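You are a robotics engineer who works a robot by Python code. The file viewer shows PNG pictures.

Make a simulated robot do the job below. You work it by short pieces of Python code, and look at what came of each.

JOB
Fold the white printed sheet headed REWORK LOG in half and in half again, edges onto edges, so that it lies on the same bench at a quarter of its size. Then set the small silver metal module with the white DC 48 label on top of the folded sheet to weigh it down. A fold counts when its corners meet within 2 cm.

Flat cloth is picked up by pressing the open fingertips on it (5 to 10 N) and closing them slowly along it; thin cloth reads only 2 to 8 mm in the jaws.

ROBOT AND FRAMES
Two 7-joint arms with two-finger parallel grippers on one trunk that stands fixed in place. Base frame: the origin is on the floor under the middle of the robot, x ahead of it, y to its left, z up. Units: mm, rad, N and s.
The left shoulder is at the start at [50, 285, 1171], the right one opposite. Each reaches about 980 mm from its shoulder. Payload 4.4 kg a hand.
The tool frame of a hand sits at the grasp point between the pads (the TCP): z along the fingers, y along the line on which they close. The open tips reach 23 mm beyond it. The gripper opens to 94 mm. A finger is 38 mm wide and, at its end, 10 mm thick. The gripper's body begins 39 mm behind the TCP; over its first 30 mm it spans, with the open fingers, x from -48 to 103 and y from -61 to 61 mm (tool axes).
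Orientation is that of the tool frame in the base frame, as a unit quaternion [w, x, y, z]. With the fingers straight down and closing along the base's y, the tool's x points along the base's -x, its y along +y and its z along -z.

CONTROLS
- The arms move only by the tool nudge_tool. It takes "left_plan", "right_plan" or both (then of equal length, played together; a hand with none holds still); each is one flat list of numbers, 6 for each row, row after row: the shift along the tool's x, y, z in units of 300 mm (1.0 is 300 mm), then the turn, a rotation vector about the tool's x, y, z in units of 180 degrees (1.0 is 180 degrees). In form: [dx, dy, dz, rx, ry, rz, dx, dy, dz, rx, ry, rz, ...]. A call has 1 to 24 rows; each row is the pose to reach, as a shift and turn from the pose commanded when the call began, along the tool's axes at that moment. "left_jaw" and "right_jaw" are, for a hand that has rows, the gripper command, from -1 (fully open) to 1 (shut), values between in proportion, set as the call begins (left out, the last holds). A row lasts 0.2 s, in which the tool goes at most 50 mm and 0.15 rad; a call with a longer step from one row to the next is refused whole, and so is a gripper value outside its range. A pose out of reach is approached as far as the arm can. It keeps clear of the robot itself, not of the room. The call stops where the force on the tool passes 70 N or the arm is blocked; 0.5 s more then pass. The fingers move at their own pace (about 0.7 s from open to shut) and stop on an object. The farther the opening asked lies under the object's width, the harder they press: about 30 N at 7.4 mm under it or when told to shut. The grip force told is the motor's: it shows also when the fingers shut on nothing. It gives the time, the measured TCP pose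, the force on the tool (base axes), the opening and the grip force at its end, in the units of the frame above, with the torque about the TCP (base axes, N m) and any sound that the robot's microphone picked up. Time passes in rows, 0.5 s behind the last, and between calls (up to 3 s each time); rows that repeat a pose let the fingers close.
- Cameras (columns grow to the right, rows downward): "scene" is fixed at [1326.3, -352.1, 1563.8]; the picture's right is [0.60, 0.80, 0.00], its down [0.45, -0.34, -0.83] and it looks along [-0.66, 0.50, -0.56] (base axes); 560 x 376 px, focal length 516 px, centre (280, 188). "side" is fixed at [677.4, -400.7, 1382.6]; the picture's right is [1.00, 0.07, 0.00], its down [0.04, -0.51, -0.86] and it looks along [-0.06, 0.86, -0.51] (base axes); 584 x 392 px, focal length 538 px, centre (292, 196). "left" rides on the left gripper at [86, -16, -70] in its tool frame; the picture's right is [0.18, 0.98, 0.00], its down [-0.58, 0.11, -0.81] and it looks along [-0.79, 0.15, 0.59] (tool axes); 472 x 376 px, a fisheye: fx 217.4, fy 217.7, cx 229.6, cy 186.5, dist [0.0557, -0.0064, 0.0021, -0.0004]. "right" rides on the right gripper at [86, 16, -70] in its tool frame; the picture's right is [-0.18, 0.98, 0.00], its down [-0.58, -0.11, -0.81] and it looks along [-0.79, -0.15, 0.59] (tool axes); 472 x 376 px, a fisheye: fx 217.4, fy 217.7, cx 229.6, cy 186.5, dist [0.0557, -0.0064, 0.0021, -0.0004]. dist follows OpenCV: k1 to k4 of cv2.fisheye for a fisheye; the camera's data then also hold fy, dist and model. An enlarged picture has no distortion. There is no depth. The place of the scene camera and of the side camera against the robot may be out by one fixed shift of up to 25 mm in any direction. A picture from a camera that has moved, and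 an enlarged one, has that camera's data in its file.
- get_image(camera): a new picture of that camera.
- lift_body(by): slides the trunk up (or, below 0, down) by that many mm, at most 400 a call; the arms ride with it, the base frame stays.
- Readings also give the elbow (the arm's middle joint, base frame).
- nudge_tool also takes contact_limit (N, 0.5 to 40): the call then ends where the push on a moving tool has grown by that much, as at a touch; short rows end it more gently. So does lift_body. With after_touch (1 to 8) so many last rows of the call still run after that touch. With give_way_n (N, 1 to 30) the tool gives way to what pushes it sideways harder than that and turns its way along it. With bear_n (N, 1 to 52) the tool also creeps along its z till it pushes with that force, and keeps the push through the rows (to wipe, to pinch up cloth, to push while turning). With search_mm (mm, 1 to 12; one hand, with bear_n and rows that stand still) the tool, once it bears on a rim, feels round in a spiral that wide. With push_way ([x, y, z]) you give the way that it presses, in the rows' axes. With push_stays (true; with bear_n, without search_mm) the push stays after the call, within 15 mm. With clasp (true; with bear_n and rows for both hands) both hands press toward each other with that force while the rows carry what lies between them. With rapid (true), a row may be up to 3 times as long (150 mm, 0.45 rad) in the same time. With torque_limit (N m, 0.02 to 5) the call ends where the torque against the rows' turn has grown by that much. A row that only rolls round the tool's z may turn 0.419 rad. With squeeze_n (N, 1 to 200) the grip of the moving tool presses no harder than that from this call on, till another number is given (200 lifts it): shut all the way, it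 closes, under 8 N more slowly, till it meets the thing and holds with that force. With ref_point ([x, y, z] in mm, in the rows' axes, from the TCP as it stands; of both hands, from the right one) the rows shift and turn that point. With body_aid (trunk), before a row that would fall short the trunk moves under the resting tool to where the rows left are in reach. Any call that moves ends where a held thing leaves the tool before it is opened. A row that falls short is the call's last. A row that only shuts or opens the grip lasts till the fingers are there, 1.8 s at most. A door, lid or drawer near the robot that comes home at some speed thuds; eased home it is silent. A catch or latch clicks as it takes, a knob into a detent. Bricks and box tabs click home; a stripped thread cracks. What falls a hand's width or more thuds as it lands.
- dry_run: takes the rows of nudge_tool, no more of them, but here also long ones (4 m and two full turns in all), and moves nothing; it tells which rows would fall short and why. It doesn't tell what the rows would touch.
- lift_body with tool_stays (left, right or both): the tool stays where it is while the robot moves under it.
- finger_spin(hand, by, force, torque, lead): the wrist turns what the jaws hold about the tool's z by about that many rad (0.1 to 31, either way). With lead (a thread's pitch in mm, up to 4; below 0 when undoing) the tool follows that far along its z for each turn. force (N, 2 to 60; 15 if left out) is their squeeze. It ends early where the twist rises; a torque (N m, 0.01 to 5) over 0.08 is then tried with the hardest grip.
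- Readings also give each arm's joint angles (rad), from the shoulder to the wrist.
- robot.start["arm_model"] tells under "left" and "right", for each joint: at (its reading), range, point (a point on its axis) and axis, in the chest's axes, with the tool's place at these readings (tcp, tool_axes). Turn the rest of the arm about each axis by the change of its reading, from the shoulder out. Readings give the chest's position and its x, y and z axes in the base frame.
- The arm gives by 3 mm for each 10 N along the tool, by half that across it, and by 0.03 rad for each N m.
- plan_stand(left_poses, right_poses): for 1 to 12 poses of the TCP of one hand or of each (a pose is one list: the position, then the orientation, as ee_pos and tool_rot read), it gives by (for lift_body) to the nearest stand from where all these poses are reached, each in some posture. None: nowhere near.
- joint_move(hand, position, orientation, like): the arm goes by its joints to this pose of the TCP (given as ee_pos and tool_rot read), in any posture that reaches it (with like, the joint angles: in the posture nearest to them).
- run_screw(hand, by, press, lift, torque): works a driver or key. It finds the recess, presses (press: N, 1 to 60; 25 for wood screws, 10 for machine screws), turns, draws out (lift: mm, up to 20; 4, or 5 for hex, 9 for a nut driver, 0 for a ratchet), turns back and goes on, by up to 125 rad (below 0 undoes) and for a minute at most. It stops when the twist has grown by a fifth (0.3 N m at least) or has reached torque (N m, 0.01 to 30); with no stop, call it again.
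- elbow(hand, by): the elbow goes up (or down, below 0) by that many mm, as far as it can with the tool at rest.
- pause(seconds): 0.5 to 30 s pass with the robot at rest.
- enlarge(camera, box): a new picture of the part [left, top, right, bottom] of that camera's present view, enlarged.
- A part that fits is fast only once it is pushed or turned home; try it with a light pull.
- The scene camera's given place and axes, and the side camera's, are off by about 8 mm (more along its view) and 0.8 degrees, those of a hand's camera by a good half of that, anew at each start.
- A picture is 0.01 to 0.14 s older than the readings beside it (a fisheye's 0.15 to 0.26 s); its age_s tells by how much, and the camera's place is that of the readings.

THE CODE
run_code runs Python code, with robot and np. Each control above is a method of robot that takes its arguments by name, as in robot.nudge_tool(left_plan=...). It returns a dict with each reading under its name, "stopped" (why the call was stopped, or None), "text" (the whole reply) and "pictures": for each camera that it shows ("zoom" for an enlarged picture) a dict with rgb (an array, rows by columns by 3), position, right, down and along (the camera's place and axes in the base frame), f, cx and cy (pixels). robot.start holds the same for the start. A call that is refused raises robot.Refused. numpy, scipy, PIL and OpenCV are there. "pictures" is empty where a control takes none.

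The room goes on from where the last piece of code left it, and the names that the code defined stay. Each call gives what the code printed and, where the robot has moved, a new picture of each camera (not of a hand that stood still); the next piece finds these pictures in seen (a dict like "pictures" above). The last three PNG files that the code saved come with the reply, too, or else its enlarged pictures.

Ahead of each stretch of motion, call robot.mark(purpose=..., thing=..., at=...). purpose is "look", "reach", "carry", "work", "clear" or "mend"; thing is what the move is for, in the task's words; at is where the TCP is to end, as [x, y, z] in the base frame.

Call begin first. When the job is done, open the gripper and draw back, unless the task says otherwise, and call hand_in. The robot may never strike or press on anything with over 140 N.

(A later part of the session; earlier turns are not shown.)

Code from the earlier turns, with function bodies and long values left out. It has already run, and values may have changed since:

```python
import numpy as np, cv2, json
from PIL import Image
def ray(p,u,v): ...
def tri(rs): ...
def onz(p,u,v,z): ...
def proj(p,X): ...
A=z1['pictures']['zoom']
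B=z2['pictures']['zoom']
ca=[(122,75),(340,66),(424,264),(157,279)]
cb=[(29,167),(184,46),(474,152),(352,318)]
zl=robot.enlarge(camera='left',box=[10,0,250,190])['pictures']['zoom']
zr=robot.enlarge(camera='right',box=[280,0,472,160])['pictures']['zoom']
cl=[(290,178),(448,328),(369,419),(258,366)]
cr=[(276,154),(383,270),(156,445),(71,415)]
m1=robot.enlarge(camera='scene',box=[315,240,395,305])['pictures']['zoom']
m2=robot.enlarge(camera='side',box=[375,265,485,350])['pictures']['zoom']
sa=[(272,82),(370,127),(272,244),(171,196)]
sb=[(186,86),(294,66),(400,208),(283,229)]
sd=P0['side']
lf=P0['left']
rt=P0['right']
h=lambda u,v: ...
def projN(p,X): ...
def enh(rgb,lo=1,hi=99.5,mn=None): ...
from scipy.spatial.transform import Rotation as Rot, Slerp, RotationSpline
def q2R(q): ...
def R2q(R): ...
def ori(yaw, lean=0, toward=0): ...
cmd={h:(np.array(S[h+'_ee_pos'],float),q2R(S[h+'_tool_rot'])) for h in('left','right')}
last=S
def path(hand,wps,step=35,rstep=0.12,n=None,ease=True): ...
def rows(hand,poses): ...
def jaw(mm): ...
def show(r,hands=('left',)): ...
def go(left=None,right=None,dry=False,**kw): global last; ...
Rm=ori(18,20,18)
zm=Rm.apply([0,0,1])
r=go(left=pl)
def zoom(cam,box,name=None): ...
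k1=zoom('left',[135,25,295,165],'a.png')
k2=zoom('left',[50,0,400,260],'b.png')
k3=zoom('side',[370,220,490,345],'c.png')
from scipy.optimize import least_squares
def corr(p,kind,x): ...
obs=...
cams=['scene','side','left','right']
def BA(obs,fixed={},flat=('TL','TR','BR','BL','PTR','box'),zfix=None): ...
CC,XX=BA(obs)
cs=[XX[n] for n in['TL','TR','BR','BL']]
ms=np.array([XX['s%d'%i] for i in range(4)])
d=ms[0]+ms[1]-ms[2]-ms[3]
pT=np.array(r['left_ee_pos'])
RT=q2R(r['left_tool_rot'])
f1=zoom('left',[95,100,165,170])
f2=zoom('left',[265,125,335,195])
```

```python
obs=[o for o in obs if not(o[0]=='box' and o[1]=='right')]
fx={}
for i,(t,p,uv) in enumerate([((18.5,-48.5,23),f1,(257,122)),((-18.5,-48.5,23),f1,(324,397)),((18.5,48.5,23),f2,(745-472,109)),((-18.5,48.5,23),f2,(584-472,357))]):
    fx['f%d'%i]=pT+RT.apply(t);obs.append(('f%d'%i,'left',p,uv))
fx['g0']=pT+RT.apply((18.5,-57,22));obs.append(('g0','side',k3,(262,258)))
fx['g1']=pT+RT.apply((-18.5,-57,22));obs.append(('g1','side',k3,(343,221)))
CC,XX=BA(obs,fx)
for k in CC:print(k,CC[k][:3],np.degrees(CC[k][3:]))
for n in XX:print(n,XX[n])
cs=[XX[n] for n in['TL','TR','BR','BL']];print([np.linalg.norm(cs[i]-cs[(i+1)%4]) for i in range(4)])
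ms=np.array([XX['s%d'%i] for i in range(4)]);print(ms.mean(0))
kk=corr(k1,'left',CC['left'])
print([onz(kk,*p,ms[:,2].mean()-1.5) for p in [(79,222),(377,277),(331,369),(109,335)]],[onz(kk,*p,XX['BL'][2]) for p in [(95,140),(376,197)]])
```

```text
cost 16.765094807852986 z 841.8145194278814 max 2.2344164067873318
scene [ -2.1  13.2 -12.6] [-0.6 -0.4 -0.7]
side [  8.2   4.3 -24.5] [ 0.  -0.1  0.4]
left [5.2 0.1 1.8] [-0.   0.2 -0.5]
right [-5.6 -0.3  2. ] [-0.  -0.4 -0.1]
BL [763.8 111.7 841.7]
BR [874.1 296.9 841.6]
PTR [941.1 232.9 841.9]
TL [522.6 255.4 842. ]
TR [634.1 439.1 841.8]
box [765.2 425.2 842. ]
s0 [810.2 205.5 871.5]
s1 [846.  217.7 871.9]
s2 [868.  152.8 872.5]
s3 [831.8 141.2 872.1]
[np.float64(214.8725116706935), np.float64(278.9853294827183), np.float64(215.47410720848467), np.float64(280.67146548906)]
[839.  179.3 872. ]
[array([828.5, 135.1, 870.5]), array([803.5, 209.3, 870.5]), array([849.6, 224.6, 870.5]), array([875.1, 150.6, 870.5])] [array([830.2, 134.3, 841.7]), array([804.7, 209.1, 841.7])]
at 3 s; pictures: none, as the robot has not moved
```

```python
ZB=842.
gm=np.array([836,178.7,875.])
robot.mark(purpose='reach',thing='DC 48 module',at=gm.tolist())
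r=go(left=path('left',[(gm-zm*25,Rm),(gm,Rm)],step=20))
if not r['stopped'] and abs(r['left_force'][2])<4:
    r=go(left=[cmd['left']],left_jaw=1)
```

```text
t 4.6 stopped None
left pos [836.5, 178.9, 875.2] z [ 33.  10. -94.] y [-31.  95.  -1.] F [0.6, 0.4, 0.3] T [-0.02, -0.01, -0.04] open 94.0 grip 0.2 elbow [444.0, 370.5, 1047.9] q [1.255, 0.251, -1.276, 0.89, 0.922, -1.325, 0.951]
chest [0.9, 0.7, 1171.1]
t 5.7 stopped None
left pos [836.5, 179.1, 875.2] z [ 32.  10. -94.] y [-31.  95.  -0.] F [0.2, -1.4, 0.5] T [0.03, 0.02, 0.0] open 79.2 grip 29.8 elbow [444.0, 370.5, 1047.9] q [1.255, 0.251, -1.276, 0.89, 0.922, -1.325, 0.951]
chest [1.0, 0.7, 1171.1]
at 6 s; pictures: scene, left, side
```

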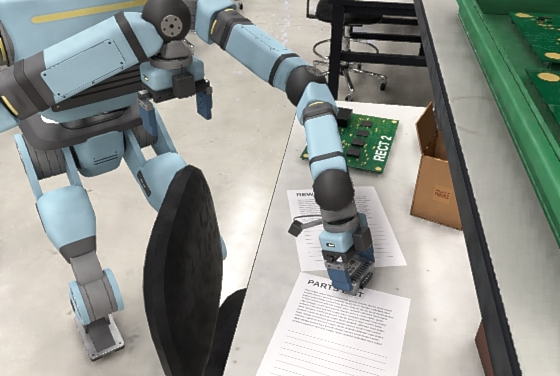

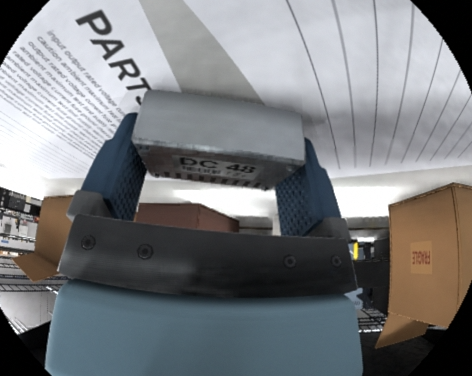

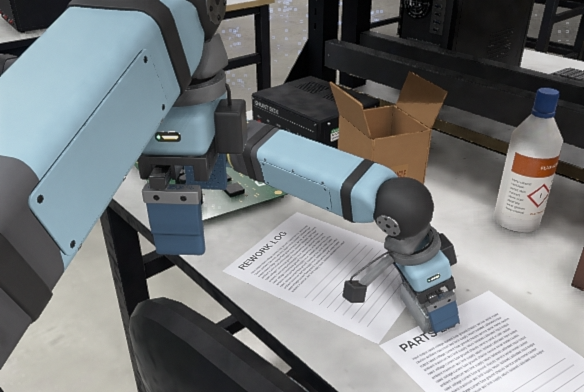

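```python
Rp=ori(-15,20,-15)
park=np.array([868,124,875.])
pl=path('left',[(gm+[0,0,18],Rm),((852,151,903),ori(2,20,2)),(park+[0,0,16],Rp),(park,Rp)],step=16,rstep=0.11)
print(len(pl));d=go(left=pl,dry=True)
if 'every row' in d['text']:
    robot.mark(purpose='carry',thing='DC 48 module, off the sheet',at=park.tolist())
    r=go(left=pl)
```

```text
9
every row is in reach
t 7.9 stopped None
left pos [868.8, 123.3, 875.1] z [ 33.  -9. -94.] y [26. 97. -0.] F [0.6, -0.2, 1.9] T [-0.09, 0.08, 0.06] open 79.2 grip 30.2 elbow [452.8, 309.4, 1058.7] q [1.285, 0.105, -1.239, 0.632, 1.08, -1.169, 0.25]
chest [0.1, -0.3, 1172.4]
at 8 s; pictures: scene, left, side
```

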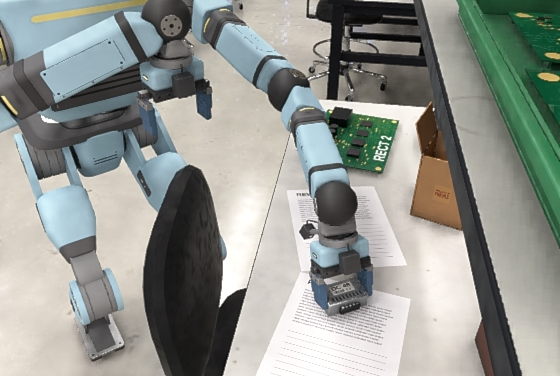

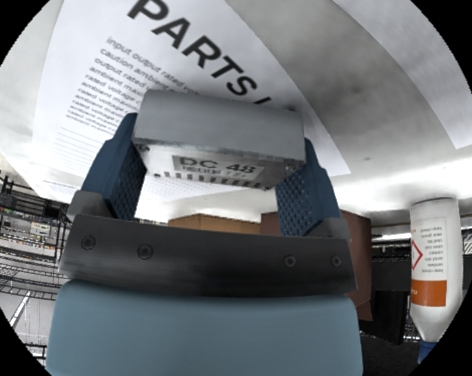

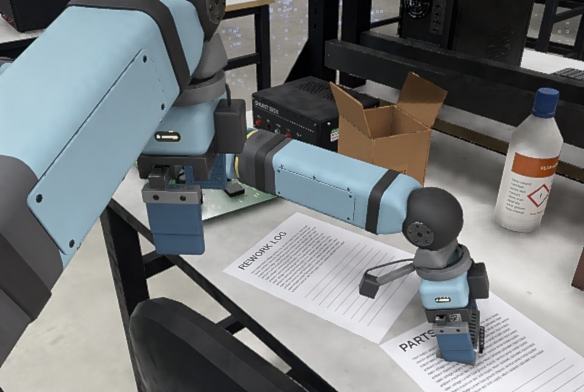

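```python
TL,TR,BR,BL=[XX[n][:2].copy() for n in['TL','TR','BR','BL']]
U=(BR+BL-TL-TR);U/=np.linalg.norm(U);V=np.array([-U[1],U[0]])
azU=np.degrees(np.arctan2(U[1],U[0]));print(U,azU)
R1=ori(azU+90)
mb=(BR+BL)/2
g1=np.r_[mb-U*33,ZB+23]
zp=Rp.apply([0,0,1])
robot.mark(purpose='clear',thing='DC 48 module',at=(park+[-12,3,42]).tolist())
pl=[cmd['left']]*2+path('left',[(park+[-12,3,42],Rp)],step=20,ease=False)
r=go(left=pl,left_jaw=-1)
robot.mark(purpose='reach',thing='bottom edge of the REWORK LOG sheet',at=g1.tolist())
pl=path('left',[((815,180,922),ori(25,8,-10)),(g1+[0,0,25],R1)],step=30,rstep=0.135)
d=go(left=pl,dry=True)
if 'every row' in d['text']: r=go(left=pl,left_jaw=jaw(54))
```

```text
[ 0.9 -0.5] -30.715861094960072
t 9.6 stopped None
left pos [856.8, 126.4, 918.3] z [ 33.  -9. -94.] y [26. 97. -0.] F [0.1, -0.1, -0.3] T [-0.02, 0.0, 0.01] open 93.7 grip 0.0 elbow [456.5, 341.6, 1075.0] q [1.321, 0.178, -1.26, 0.784, 1.103, -1.241, 0.325]
chest [-0.0, -0.5, 1171.1]
every row is in reach
t 12.2 stopped None
left pos [791.2, 220.2, 888.8] z [   0.    1. -100.] y [-86.  51.   0.] F [-0.3, -1.3, 0.4] T [0.01, 0.01, 0.03] open 53.6 grip 0.2 elbow [435.9, 404.7, 1046.1] q [1.243, 0.325, -1.168, 0.913, 1.145, -1.606, 1.553]
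chest [-0.8, -0.7, 1169.5]
at 12 s; pictures: scene, left, side
```

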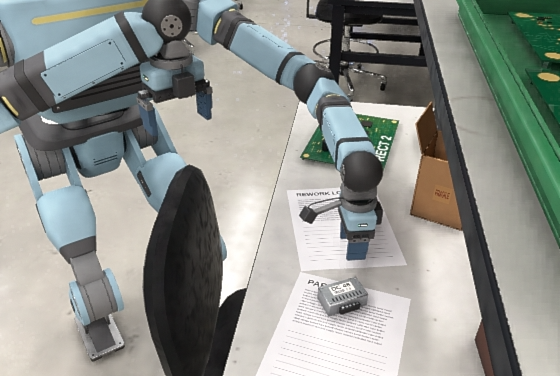

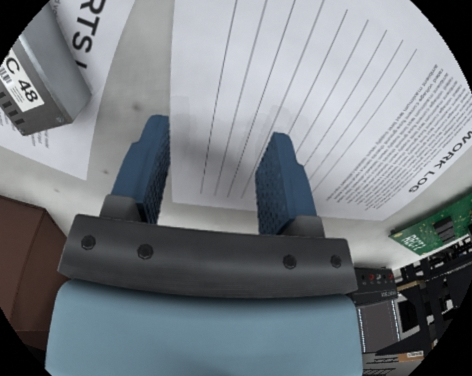

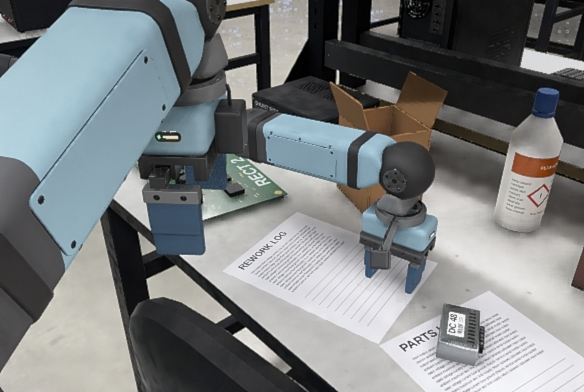

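```python
def cz(cam,box,name=None):
    return corr(zoom(cam,box,name),cam,CC[cam])
def ortho(p,c,w,h,z,s=2.,ax=None):
    ax=U if ax is None else ax; ay=np.array([-ax[1],ax[0]])
    a,b=np.meshgrid((np.arange(int(w*s))/s-w/2),(h/2-np.arange(int(h*s))/s))
    X=np.c_[c[0]+a.ravel()*ax[0]+b.ravel()*ay[0],c[1]+a.ravel()*ax[1]+b.ravel()*ay[1],np.full(a.size,z)]
    uv,_=projN(p,X)
    return cv2.remap(p['rgb'],uv[:,0].reshape(a.shape).astype(np.float32)-0.5,uv[:,1].reshape(a.shape).astype(np.float32)-0.5,cv2.INTER_CUBIC)
def uvc(p): d=np.array(p[:2])-TL; return np.array([d@U,d@V])
def xy(a,b): return TL+a*U+b*V
lc=corr(seen['left'],'left',CC['left'])
for p in [(174,10),(171,60),(170,110),(173,202),(383,220)]: print(p,uvc(onz(lc,*p,ZB)))
print('tcp',uvc(last['left_ee_pos']))
z=cz('left',[150,0,330,215])
Image.fromarray(np.hstack([z['rgb'],np.dstack([enh(z['rgb'],mn=35)]*3)])).save('a.png')
```

```text
(174, 10) [281.9  44.3]
(171, 60) [281.8  71.5]
(170, 110) [281.5 105.2]
(173, 202) [280.4 216.2]
(383, 220) [  3.7 213.3]
tcp [248.8 106.9]
at 12 s; pictures: a.png
```

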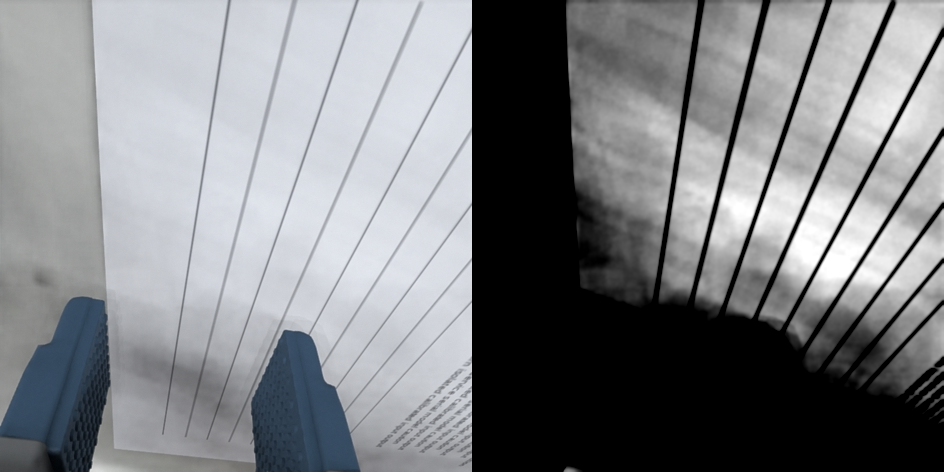

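```python
g1=np.r_[xy(247.3,107.5),ZB+23]
robot.mark(purpose='reach',thing='bottom edge of the REWORK LOG sheet',at=g1.tolist())
pl=[(g1+[0,0,dz],R1) for dz in (18,12,8,5,2,-1,-4,-7)]
r=go(left=pl,contact_limit=5)
print(r['text'])
```

```text
t 14.5 stopped stopped in row 8 (left hand): the force on the tool changed by as much as was asked; the commanded pose now lies on the row's line, as far along as the tool got
left pos [791.1, 220.2, 864.5] z [   0.    0. -100.] y [-86.  51.   0.] F [0.1, -0.3, 2.6] T [0.01, -0.04, 0.02] open 53.6 grip 0.1 elbow [429.0, 396.1, 1032.7] q [1.215, 0.314, -1.166, 0.888, 1.127, -1.571, 1.536]
chest [-1.1, -0.8, 1169.5]
time_s: 14.5
left_ee_pos: [791.1, 220.2, 864.5]
left_tool_rot: [0.001, -0.494, 0.869, 0.001]
left_force: [0.1, -0.3, 2.6]
left_torque: [0.01, -0.04, 0.02]
left_opening: 53.6
left_finger_force: 0.1
left_joint angles: [1.215, 0.314, -1.166, 0.888, 1.127, -1.571, 1.536]
left_elbow: [429.0, 396.1, 1032.7]
right_ee_pos: [570.6, -27.3, 1150.9]
right_tool_rot: [0.0, 0.0, 1.0, 0.0]
right_force: [0.1, -0.2, 0.4]
right_torque: [0.02, -0.01, 0.0]
right_opening: 93.9
right_finger_force: 0.0
right_joint angles: [1.569, 0.288, -1.218, 1.606, -1.559, 1.923, -1.822]
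right_elbow: [459.5, -385.7, 1174.4]
left joints allow a turn about the tool's z of: [4.538, -1.571]
trunk travel left (down, up): [-248.0, 316.0]
chest position: [-1.1, -0.8, 1169.5]
chest axes: [[1.0, 0.0, 0.0003], [0.0, 1.0, 0.0001], [-0.0003, -0.0001, 1.0]]
stopped in row 8 (left hand): the force on the tool changed by as much as was asked; the commanded pose now lies on the row's line, as far along as the tool got
at 14 s; pictures: scene, left, side
```

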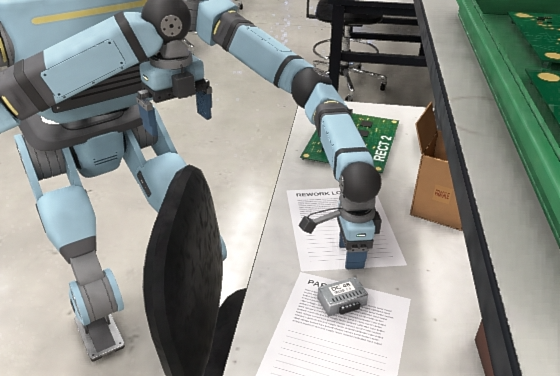

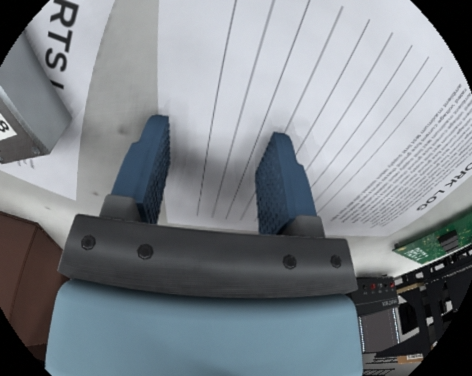

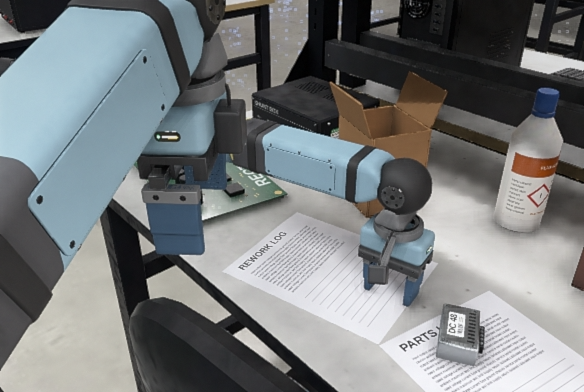

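```python
robot.mark(purpose='work',thing='pinch the bottom edge of the REWORK LOG sheet',at=g1.tolist())
r=go(left=[cmd['left']]*3,bear_n=7)
r=go(left=[cmd['left']]*10,bear_n=7,left_jaw=1,squeeze_n=7.5)
a=zoom('side',[300,220,470,350],'a.png');b=zoom('scene',[290,195,420,290],'b.png')
```

```text
t 15.3 stopped None
left pos [791.0, 220.2, 864.5] z [   0.    0. -100.] y [-86.  51.   0.] F [0.9, 0.9, 7.0] T [-0.01, 0.12, 0.0] open 53.6 grip 0.1 elbow [430.7, 398.0, 1033.7] q [1.213, 0.314, -1.166, 0.885, 1.126, -1.571, 1.536]
chest [-0.2, 0.4, 1168.5]
t 22.4 stopped None
left pos [790.2, 220.5, 863.8] z [   0.   -0. -100.] y [-86.  51.  -0.] F [-2.0, -1.6, 6.9] T [-0.01, 0.09, -0.01] open 0.0 grip 1.4 elbow [431.1, 396.7, 1031.9] q [1.211, 0.316, -1.161, 0.89, 1.124, -1.571, 1.536]
chest [-0.3, 0.4, 1168.4]
at 22 s; pictures: scene, left, side, a.png, b.png
```

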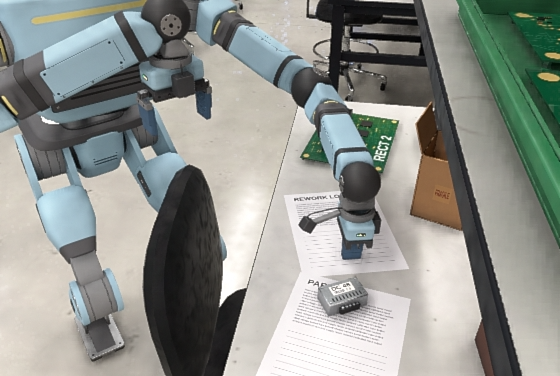

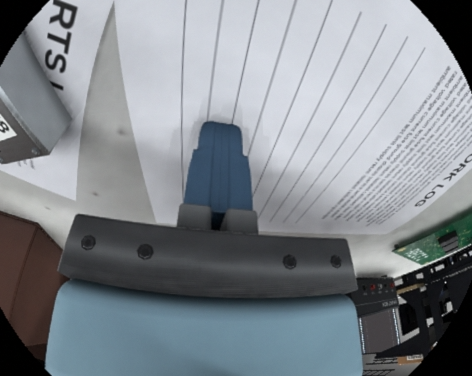

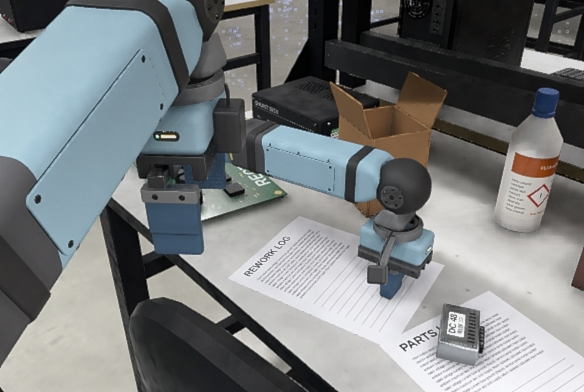

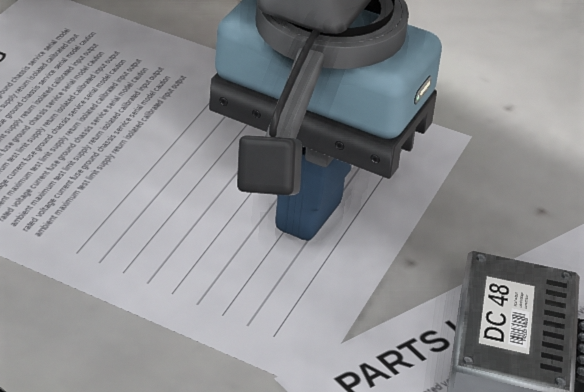

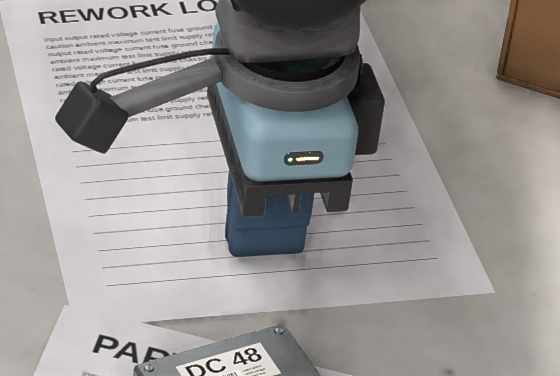

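```python
a=cz('side',[350,305,430,360]);b=cz('scene',[285,255,345,295]);c=cz('left',[80,0,300,230])
Image.fromarray(np.hstack([a['rgb'],np.dstack([enh(a['rgb'],mn=50)]*3)])).save('a.png')
Image.fromarray(np.hstack([b['rgb'],np.dstack([enh(b['rgb'],mn=50)]*3)])).save('b.png')
Image.fromarray(np.hstack([c['rgb'],np.dstack([enh(c['rgb'],mn=50)]*3)])).save('c.png')
sdc=corr(seen['side'],'side',CC['side'])
for p in [(228,277),(301,216),(445,265)]: print(uvc(onz(sdc,*p,ZB)))
print(r['text'])
```

```text
[18.  -7.1]
[ 14.3 207. ]
[291.9 216.8]
time_s: 22.4
left_ee_pos: [790.2, 220.5, 863.8]
left_tool_rot: [0.0, -0.494, 0.87, -0.001]
left_force: [-2.0, -1.6, 6.9]
left_mean force: [-1.59, -0.29, 7.13]
left_torque: [-0.01, 0.09, -0.01]
left_opening: 0.0
left_finger_force: 1.4
left_joint angles: [1.211, 0.316, -1.161, 0.89, 1.124, -1.571, 1.536]
left_elbow: [431.1, 396.7, 1031.9]
right_ee_pos: [570.7, -26.7, 1150.1]
right_tool_rot: [0.001, 0.0, 1.0, 0.0]
right_force: [1.2, -0.2, 0.1]
right_mean force: [0.04, -0.07, 0.09]
right_torque: [0.01, 0.0, 0.0]
right_opening: 93.9
right_finger_force: 0.1
right_joint angles: [1.569, 0.288, -1.218, 1.606, -1.559, 1.922, -1.822]
right_elbow: [459.5, -385.7, 1174.4]
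left joints allow a turn about the tool's z of: [4.538, -1.571]
trunk travel left (down, up): [-248.0, 316.0]
chest position: [-0.3, 0.4, 1168.4]
chest axes: [[1.0, 0.0, 0.001], [0.0, 1.0, 0.0003], [-0.001, -0.0003, 1.0]]
at 22 s; pictures: a.png, b.png, c.png
```

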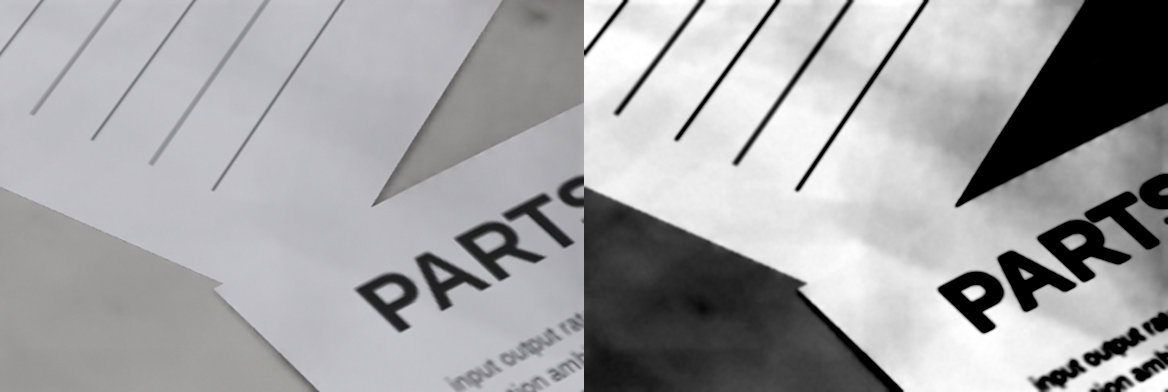

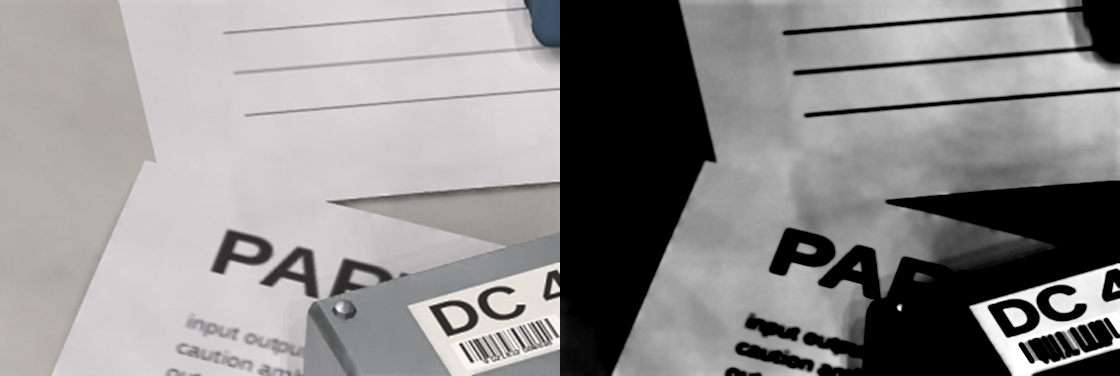

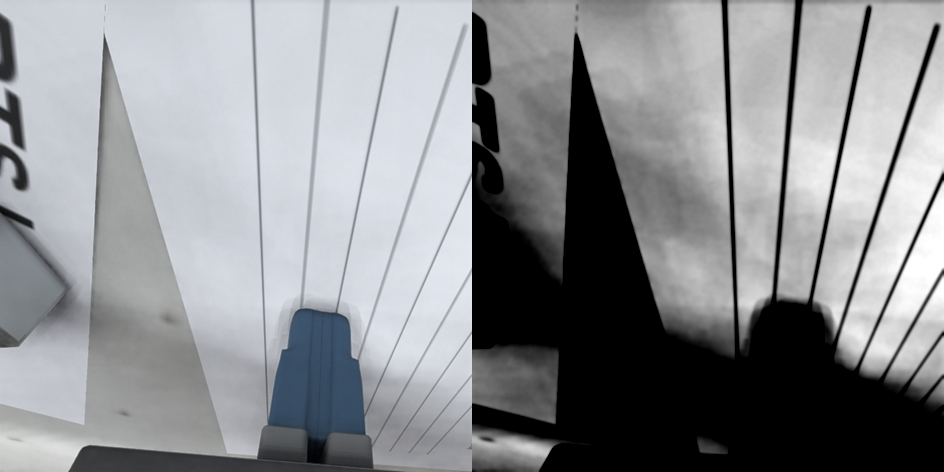

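```python
from PIL import ImageDraw
def gridview(p,c=(150,105),w=400,h=300,z=None,s=2.,step=20):
    z=ZB if z is None else z
    im=Image.fromarray(ortho(p,xy(*c),w,h,z,s));d=ImageDraw.Draw(im,'RGBA')
    for a in range(int(np.ceil((c[0]-w/2)/step))*step,int(c[0]+w/2),step):
        x=(a-c[0]+w/2)*s;d.line([(x,0),(x,h*s)],fill=(255,0,0,110 if a%100==0 else 40))
        if a%(2*step)==0:d.text((x+2,2),str(a),fill=(255,255,0,255))
    for b in range(int(np.ceil((c[1]-h/2)/step))*step,int(c[1]+h/2),step):
        y=(c[1]+h/2-b)*s;d.line([(0,y),(w*s,y)],fill=(255,0,0,110 if b%100==0 else 40))
        if b%(2*step)==0:d.text((2,y-11),str(b),fill=(255,255,0,255))
    return im
a=cz('side',[210,190,470,360]);b=cz('scene',[260,170,430,295])
gridview(a).save('a.png');gridview(b).save('b.png');gridview(corr(seen['left'],'left',CC['left'])).save('c.png')
```

```text
at 22 s; pictures: a.png, b.png, c.png
```

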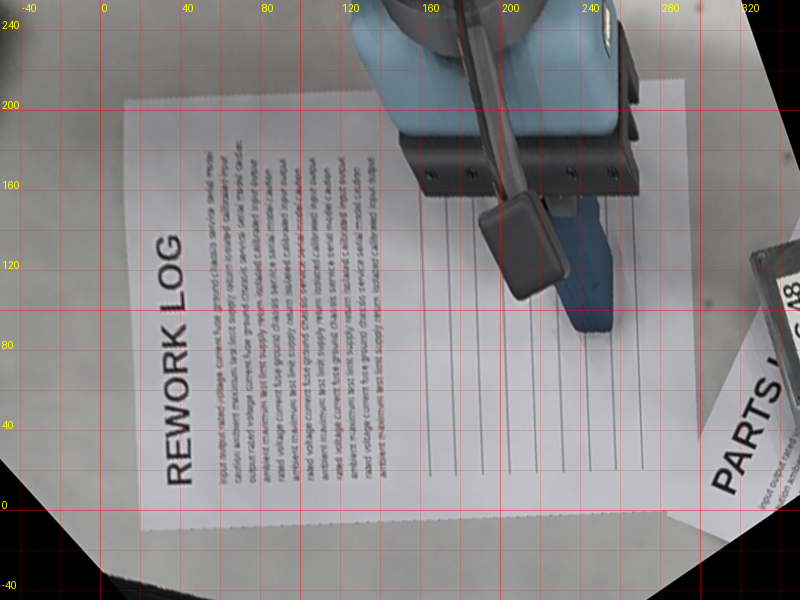

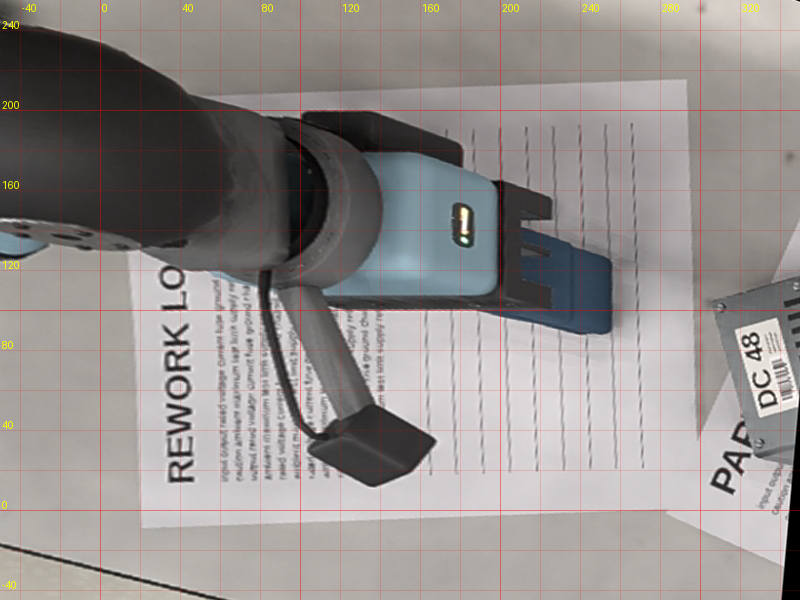

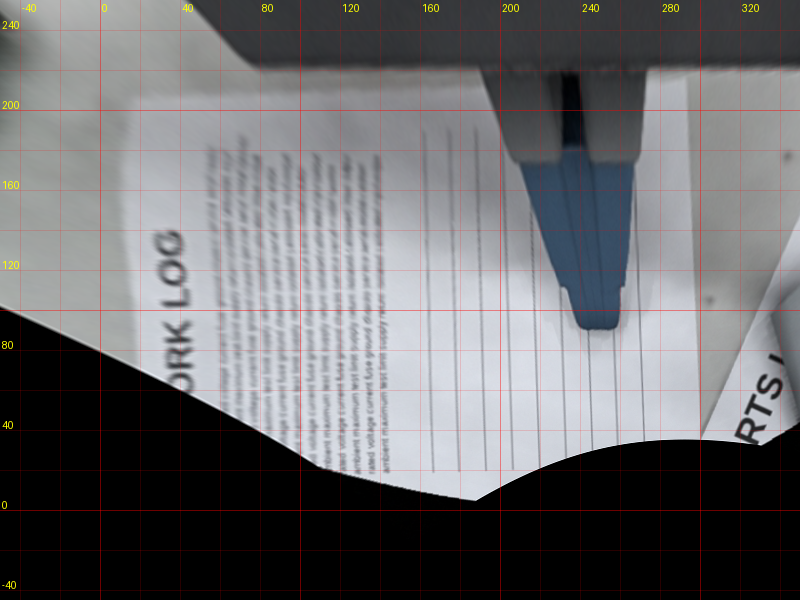

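```python
R1=ori(azU+92)
g1=np.r_[xy(156.5,103),ZB+23]
robot.mark(purpose='mend',thing='pinch the REWORK LOG sheet on its middle line',at=g1.tolist())
p0=cmd['left'][0]
r=go(left=path('left',[(p0+[0,0,8],None),(np.r_[xy(225,106),ZB+42],R1)],step=14,ease=False))
r=go(left=path('left',[(np.r_[xy(165,103.3),ZB+40],R1),(g1+[0,0,5],R1)],step=20),left_jaw=-1,squeeze_n=200)
r=go(left=[(g1+[0,0,dz],R1) for dz in (2,0,-2,-4,-6)],contact_limit=6)
r=go(left=[cmd['left']]*4,bear_n=9)
print(uvc(r['left_ee_pos']))
```

```text
t 23.2 stopped stopped in row 3 (left hand): the held thing left the tool; the commanded pose is now the measured one
left pos [791.1, 221.4, 870.4] z [   0.    0. -100.] y [-86.  51.   0.] F [-0.5, 0.8, 0.4] T [0.05, 0.03, 0.03] open 0.0 grip 1.4 elbow [431.9, 395.9, 1034.4] q [1.213, 0.321, -1.152, 0.906, 1.122, -1.587, 1.546]
chest [-0.0, -1.1, 1168.0]
t 24.9 stopped None
left pos [707.8, 264.7, 869.3] z [   0.   -0. -100.] y [-88.  48.  -0.] F [0.7, -0.5, 0.0] T [0.0, 0.01, -0.01] open 93.6 grip 0.0 elbow [379.0, 492.6, 1009.4] q [1.101, 0.562, -1.122, 1.321, 1.145, -1.635, 1.728]
chest [-0.4, 0.0, 1168.8]
t 26.5 stopped stopped in row 5 (left hand): the force on the tool changed by as much as was asked; the commanded pose now lies on the row's line, as far along as the tool got
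left pos [707.3, 263.7, 864.7] z [   0.    0. -100.] y [-88.  48.   0.] F [0.2, 0.2, 1.3] T [0.0, 0.0, -0.02] open 93.6 grip 0.0 elbow [379.4, 493.1, 1007.8] q [1.094, 0.559, -1.124, 1.316, 1.14, -1.634, 1.724]
chest [-0.7, -0.1, 1168.7]
t 27.5 stopped None
left pos [709.7, 264.6, 864.7] z [   0.    0. -100.] y [-88.  48.   0.] F [-0.9, 1.1, 9.1] T [0.05, 0.07, 0.03] open 93.6 grip 0.1 elbow [382.8, 494.0, 1006.1] q [1.096, 0.555, -1.122, 1.307, 1.138, -1.632, 1.719]
chest [-0.7, -1.2, 1169.6]
[156.1 103.5]
at 28 s; pictures: scene, left, side
```

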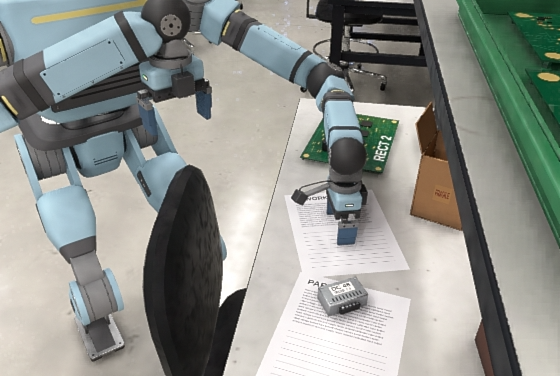

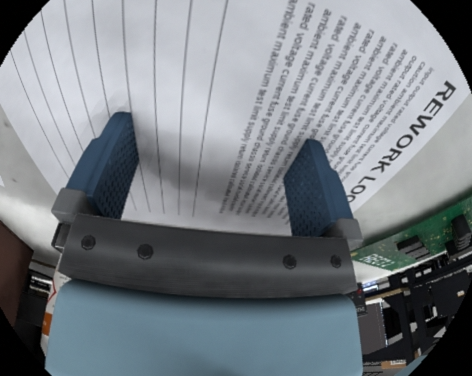

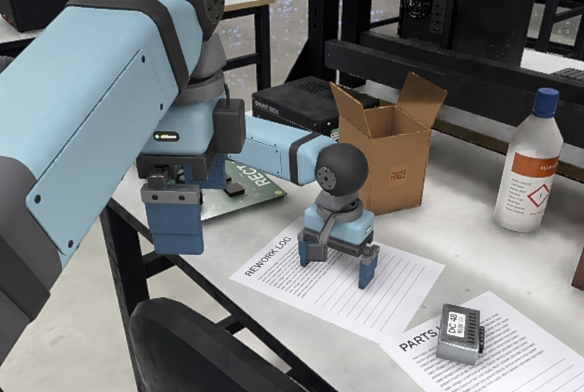

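```python
robot.mark(purpose='work',thing='gather the REWORK LOG sheet along its middle line',at=g1.tolist())
r=go(left=[cmd['left']]*4,bear_n=9,left_jaw=jaw(68),squeeze_n=7.5)
a=cz('side',[210,190,470,360],'a.png');gridview(corr(seen['left'],'left',CC['left'])) if 0 else None
```

```text
t 30.5 stopped None
left pos [708.1, 263.5, 864.0] z [   0.    0. -100.] y [-88.  48.   0.] F [-0.1, 0.6, 10.3] T [0.13, 0.1, 0.02] open 68.3 grip 0.6 elbow [382.8, 494.0, 1006.1] q [1.094, 0.555, -1.122, 1.311, 1.136, -1.632, 1.723]
chest [-0.6, -1.2, 1169.6]
at 31 s; pictures: scene, left, side, a.png
```

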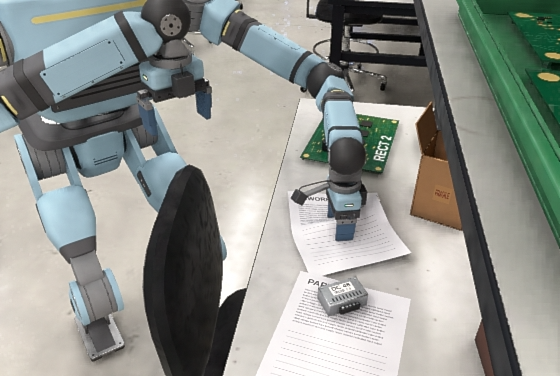

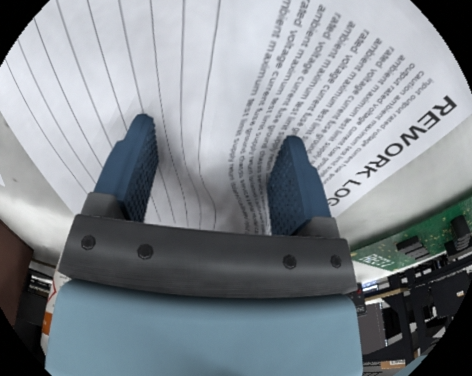

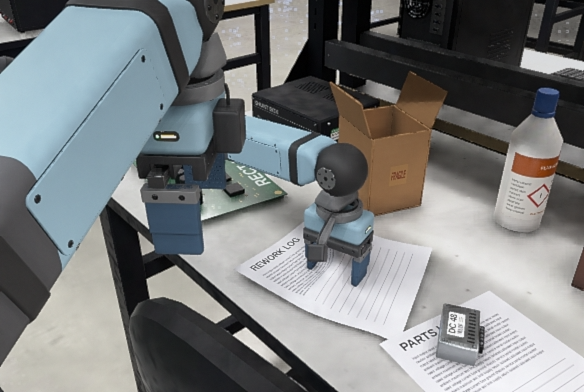

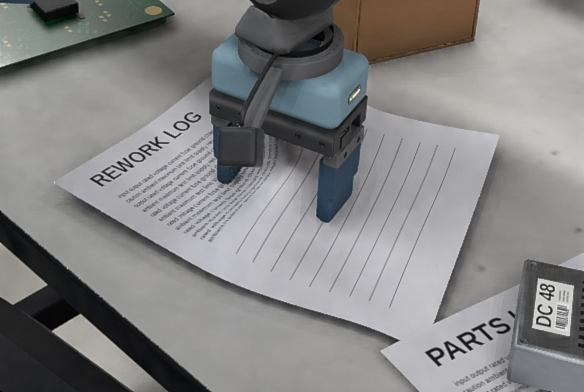

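```python
b=cz('scene',[270,175,430,290],'b.png');c=cz('left',[110,0,330,240],'c.png');a=cz('side',[225,200,450,350],'a.png')
```

```text
at 31 s; pictures: b.png, c.png, a.png
```

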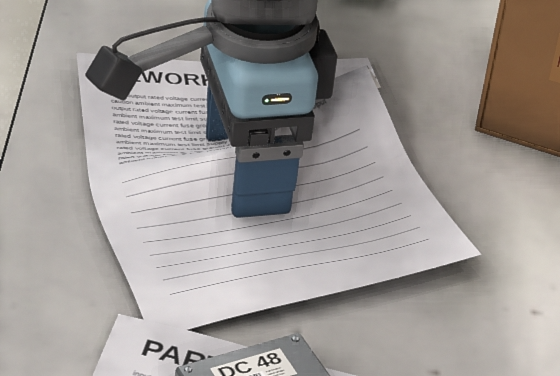

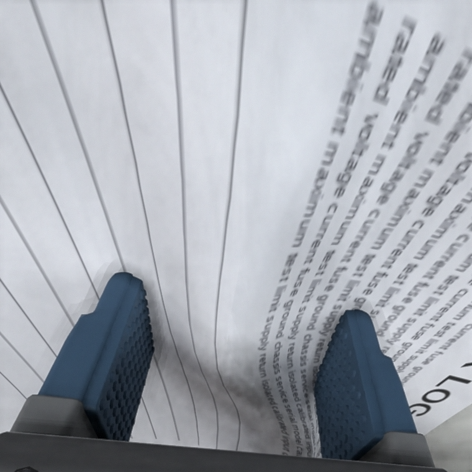

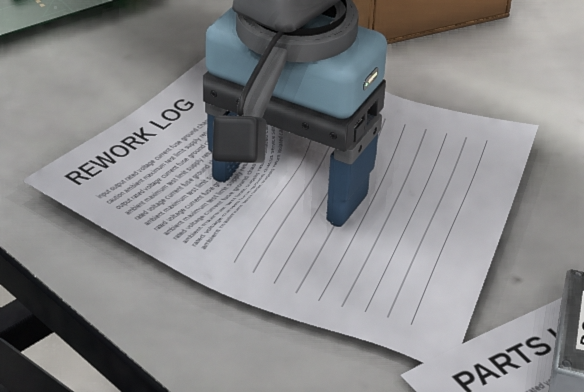

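```python
def T(pa,pb,ca_=None,cb_=None):
    x,e=tri([ray(ca_ or a,*pa),ray(cb_ or b,*pb)]);return np.r_[uvc(x),x[2]-ZB],e[0]
print('TL',T((24,181),(78,53)),'BR',T((538,125),(481,256)))
for p,q in zip([(235,262),(253,272),(274,283),(297,293),(321,300),(343,305),(366,311),(388,317),(412,324)],[(123,181),(126,197),(131,212),(137,227),(143,241),(149,254),(156,267),(162,280),(170,294)]):print(T(p,q))
print()
for p,q in zip([(405,125),(425,129),(446,133),(466,137),(487,141)],[(391,189),(399,202),(409,214),(419,227),(428,239)]):print(T(p,q))
gridview(corr(seen['left'],'left',CC['left']),c=(156,110),w=260,h=220,s=3).save('a.png')
```

```text
TL (array([25.1,  1.1, 13.9]), 0.3) BR (array([264.1, 226.6,  16.3]), 1.2)
(array([169. ,  15.3,  11. ]), 0.6)
(array([180.8,  16.1,   7.9]), 0.1)
(array([193.7,  17.6,   5.7]), 0.2)
(array([207.5,  19.6,   4.3]), 0.5)
(array([221.8,  21.5,   5. ]), 0.4)
(array([234.5,  23.7,   5.8]), 0.0)
(array([247.4,  26.2,   6.3]), 0.0)
(array([259.9,  28.1,   6.9]), 0.1)
(array([272.8,  31. ,   6.8]), 0.1)

(array([188.5, 190.3,   8.5]), 0.0)
(array([202. , 192.1,   9.2]), 0.5)
(array([215.3, 194.9,  10. ]), 0.3)
(array([227.9, 198.1,   9.9]), 0.5)
(array([241.3, 200. ,  11.3]), 0.5)
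at 31 s; pictures: a.png
```

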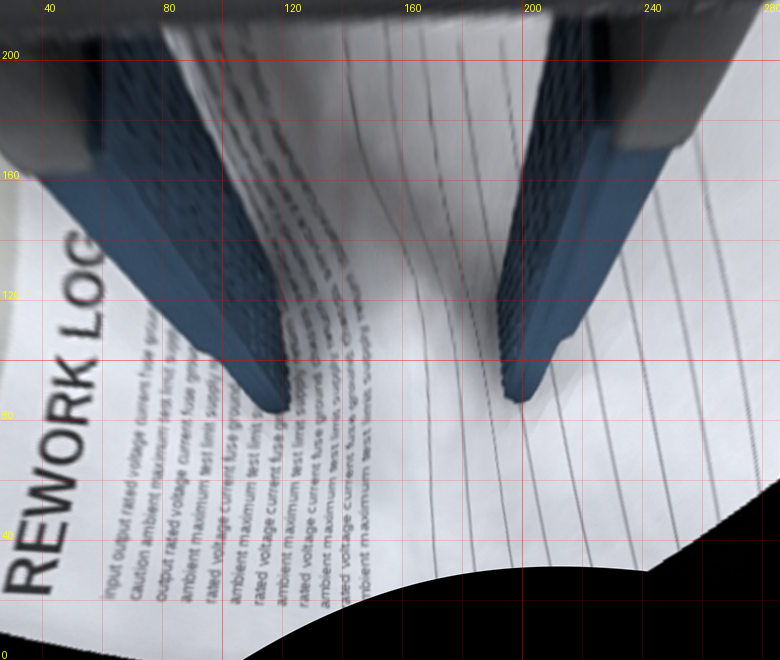

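```python
r=go(left=[cmd['left']]*4,bear_n=7,left_jaw=jaw(32))
b=cz('scene',[270,175,430,290],'b.png');c=cz('left',[110,0,330,240],'c.png');a=cz('side',[225,200,450,350],'a.png')
```

```text
t 35.2 stopped stopped in row 2 (left hand): the held thing left the tool; the commanded pose is now the measured one
left pos [708.7, 263.5, 864.4] z [   0.   -1. -100.] y [-88.  48.  -1.] F [0.0, -0.6, 0.2] T [-0.03, 0.0, -0.01] open 35.4 grip 0.6 elbow [378.0, 491.1, 1007.1] q [1.091, 0.557, -1.115, 1.312, 1.136, -1.63, 1.721]
chest [-0.6, 0.6, 1169.3]
at 36 s; pictures: scene, left, side, b.png, c.png, a.png
```

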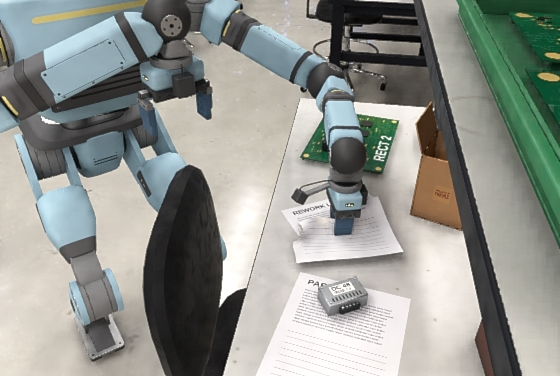

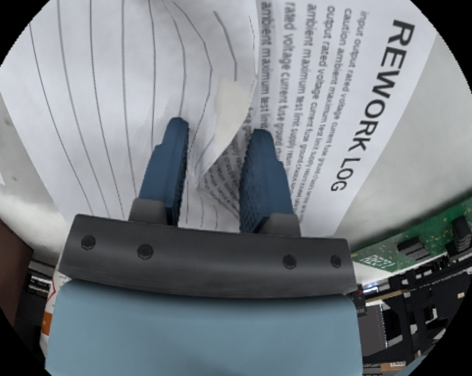

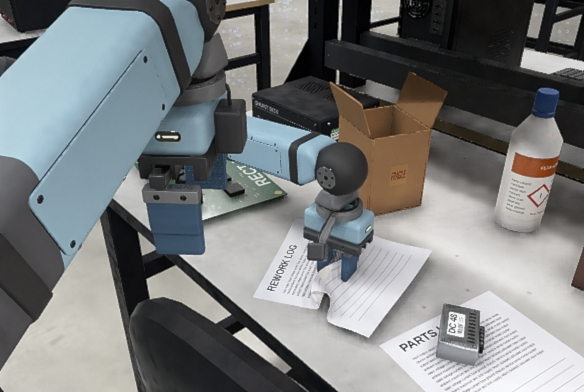

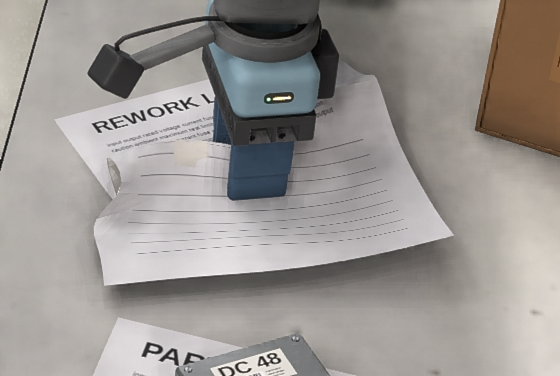

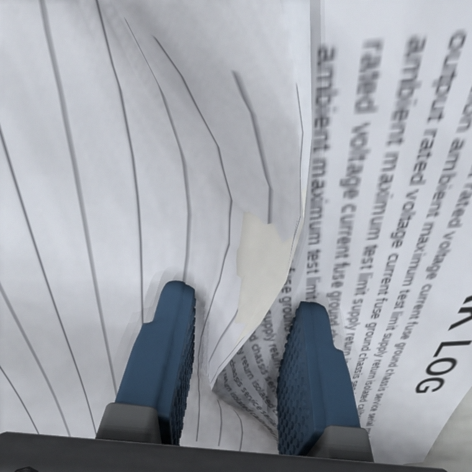

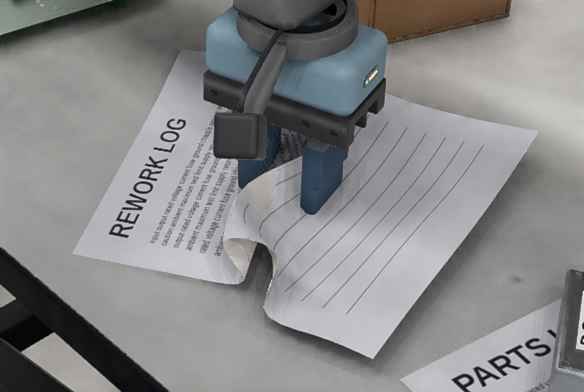

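```python
print('TL',T((73,252),(54,117)),'BL',T((373,358),(104,285)),'BR',T((538,131),(454,237)))
print('TR',uvc(onz(a,180,50,ZB+3)))
d1=cz('side',[295,245,375,325],'a.png');d2=cz('scene',[280,200,360,260],'b.png');d3=cz('left',[165,60,275,230],'c.png')
```

```text
TL (array([ 80.3, -21.3,  -0.1]), 0.4) BL (array([269.7,  -9.4,  14.2]), 0.5) BR (array([270. , 203.8,  33.3]), 3.2)
TR [ 11.9 188.5]
at 36 s; pictures: a.png, b.png, c.png
```

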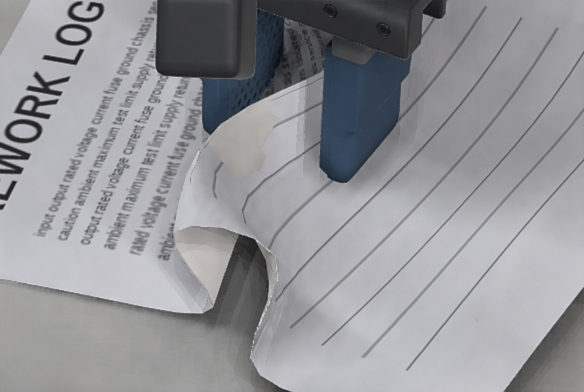

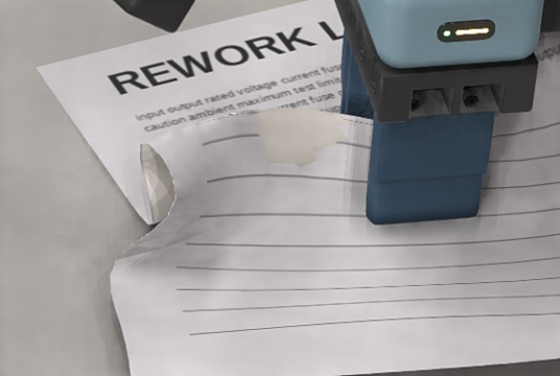

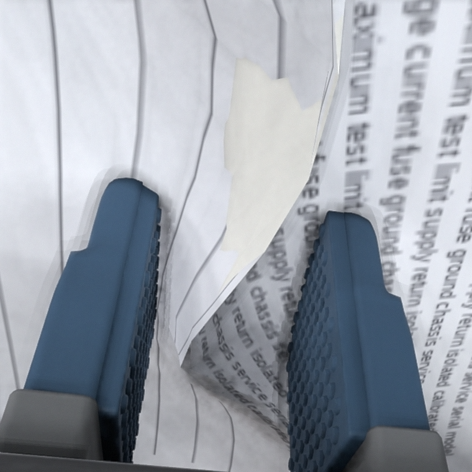

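```python
robot.mark(purpose='mend',thing='smooth the REWORK LOG sheet flat again',at=g1.tolist())
r=go(left=[cmd['left']]*3,bear_n=6)
r=go(left=[cmd['left']]*6,bear_n=6,left_jaw=-1)
b=cz('scene',[270,175,430,290],'b.png');a=cz('side',[215,195,460,355],'a.png')
```

```text
t 36.6 stopped None
left pos [708.7, 263.5, 864.2] z [   1.   -1. -100.] y [-88.  48.  -1.] F [-0.3, 0.9, 4.9] T [-0.01, 0.01, -0.01] open 32.2 grip 0.8 elbow [378.0, 491.1, 1007.1] q [1.091, 0.557, -1.114, 1.312, 1.134, -1.63, 1.719]
chest [-0.9, 0.5, 1169.4]
t 38.6 stopped None
left pos [709.0, 261.2, 866.4] z [   0.    0. -100.] y [-88.  48.  -0.] F [-0.7, 1.0, 5.8] T [0.07, -0.06, -0.03] open 92.7 grip 0.1 elbow [379.1, 489.7, 1011.5] q [1.093, 0.553, -1.117, 1.311, 1.131, -1.635, 1.721]
chest [-1.0, 0.5, 1169.4]
at 39 s; pictures: scene, left, side, b.png, a.png
```

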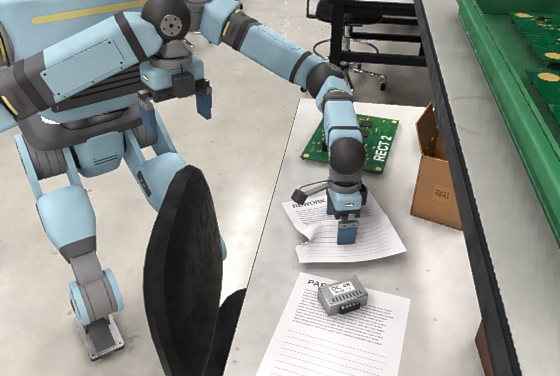

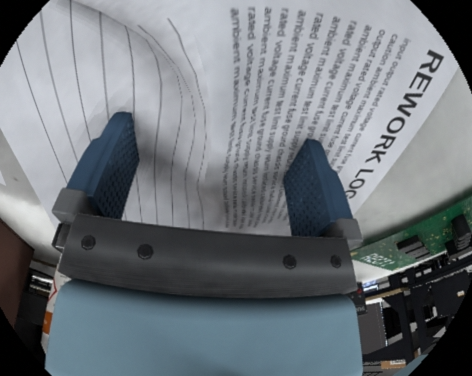

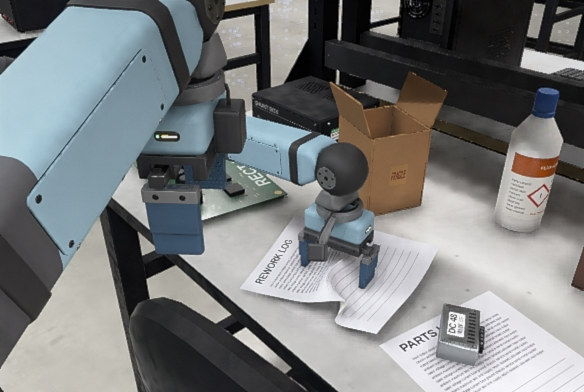

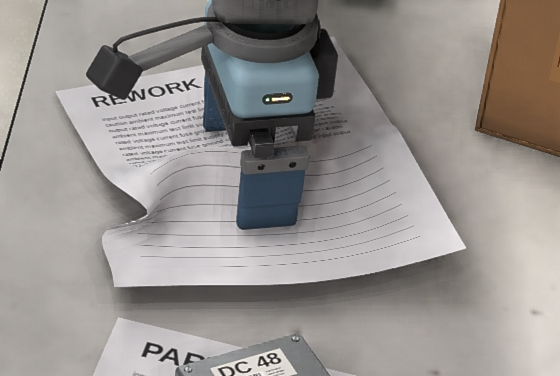

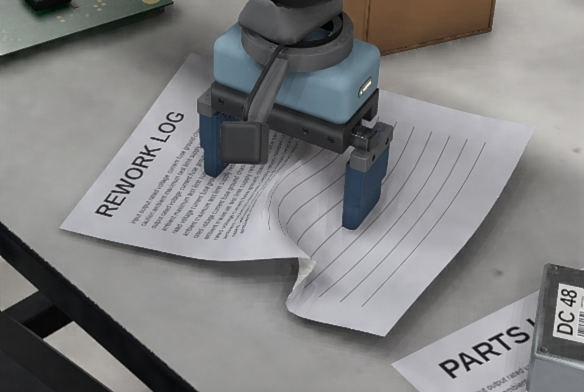

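```python
p0=cmd['left'][0]
robot.mark(purpose='clear',thing='REWORK LOG sheet',at=(p0+[0,0,55]).tolist())
r=go(left=path('left',[(p0+[0,0,55],R1)],step=18))
b=cz('scene',[270,175,430,290],'b.png');a=cz('side',[215,195,460,355],'a.png')
```

```text
t 40.4 stopped None
left pos [709.1, 262.9, 915.8] z [   0.   -0. -100.] y [-88.  48.  -0.] F [0.0, -0.3, 0.0] T [0.01, 0.02, 0.02] open 93.6 grip 0.0 elbow [385.0, 495.8, 1026.9] q [1.141, 0.562, -1.079, 1.349, 1.164, -1.719, 1.737]
chest [-0.3, 0.7, 1169.3]
at 40 s; pictures: scene, left, side, b.png, a.png
```

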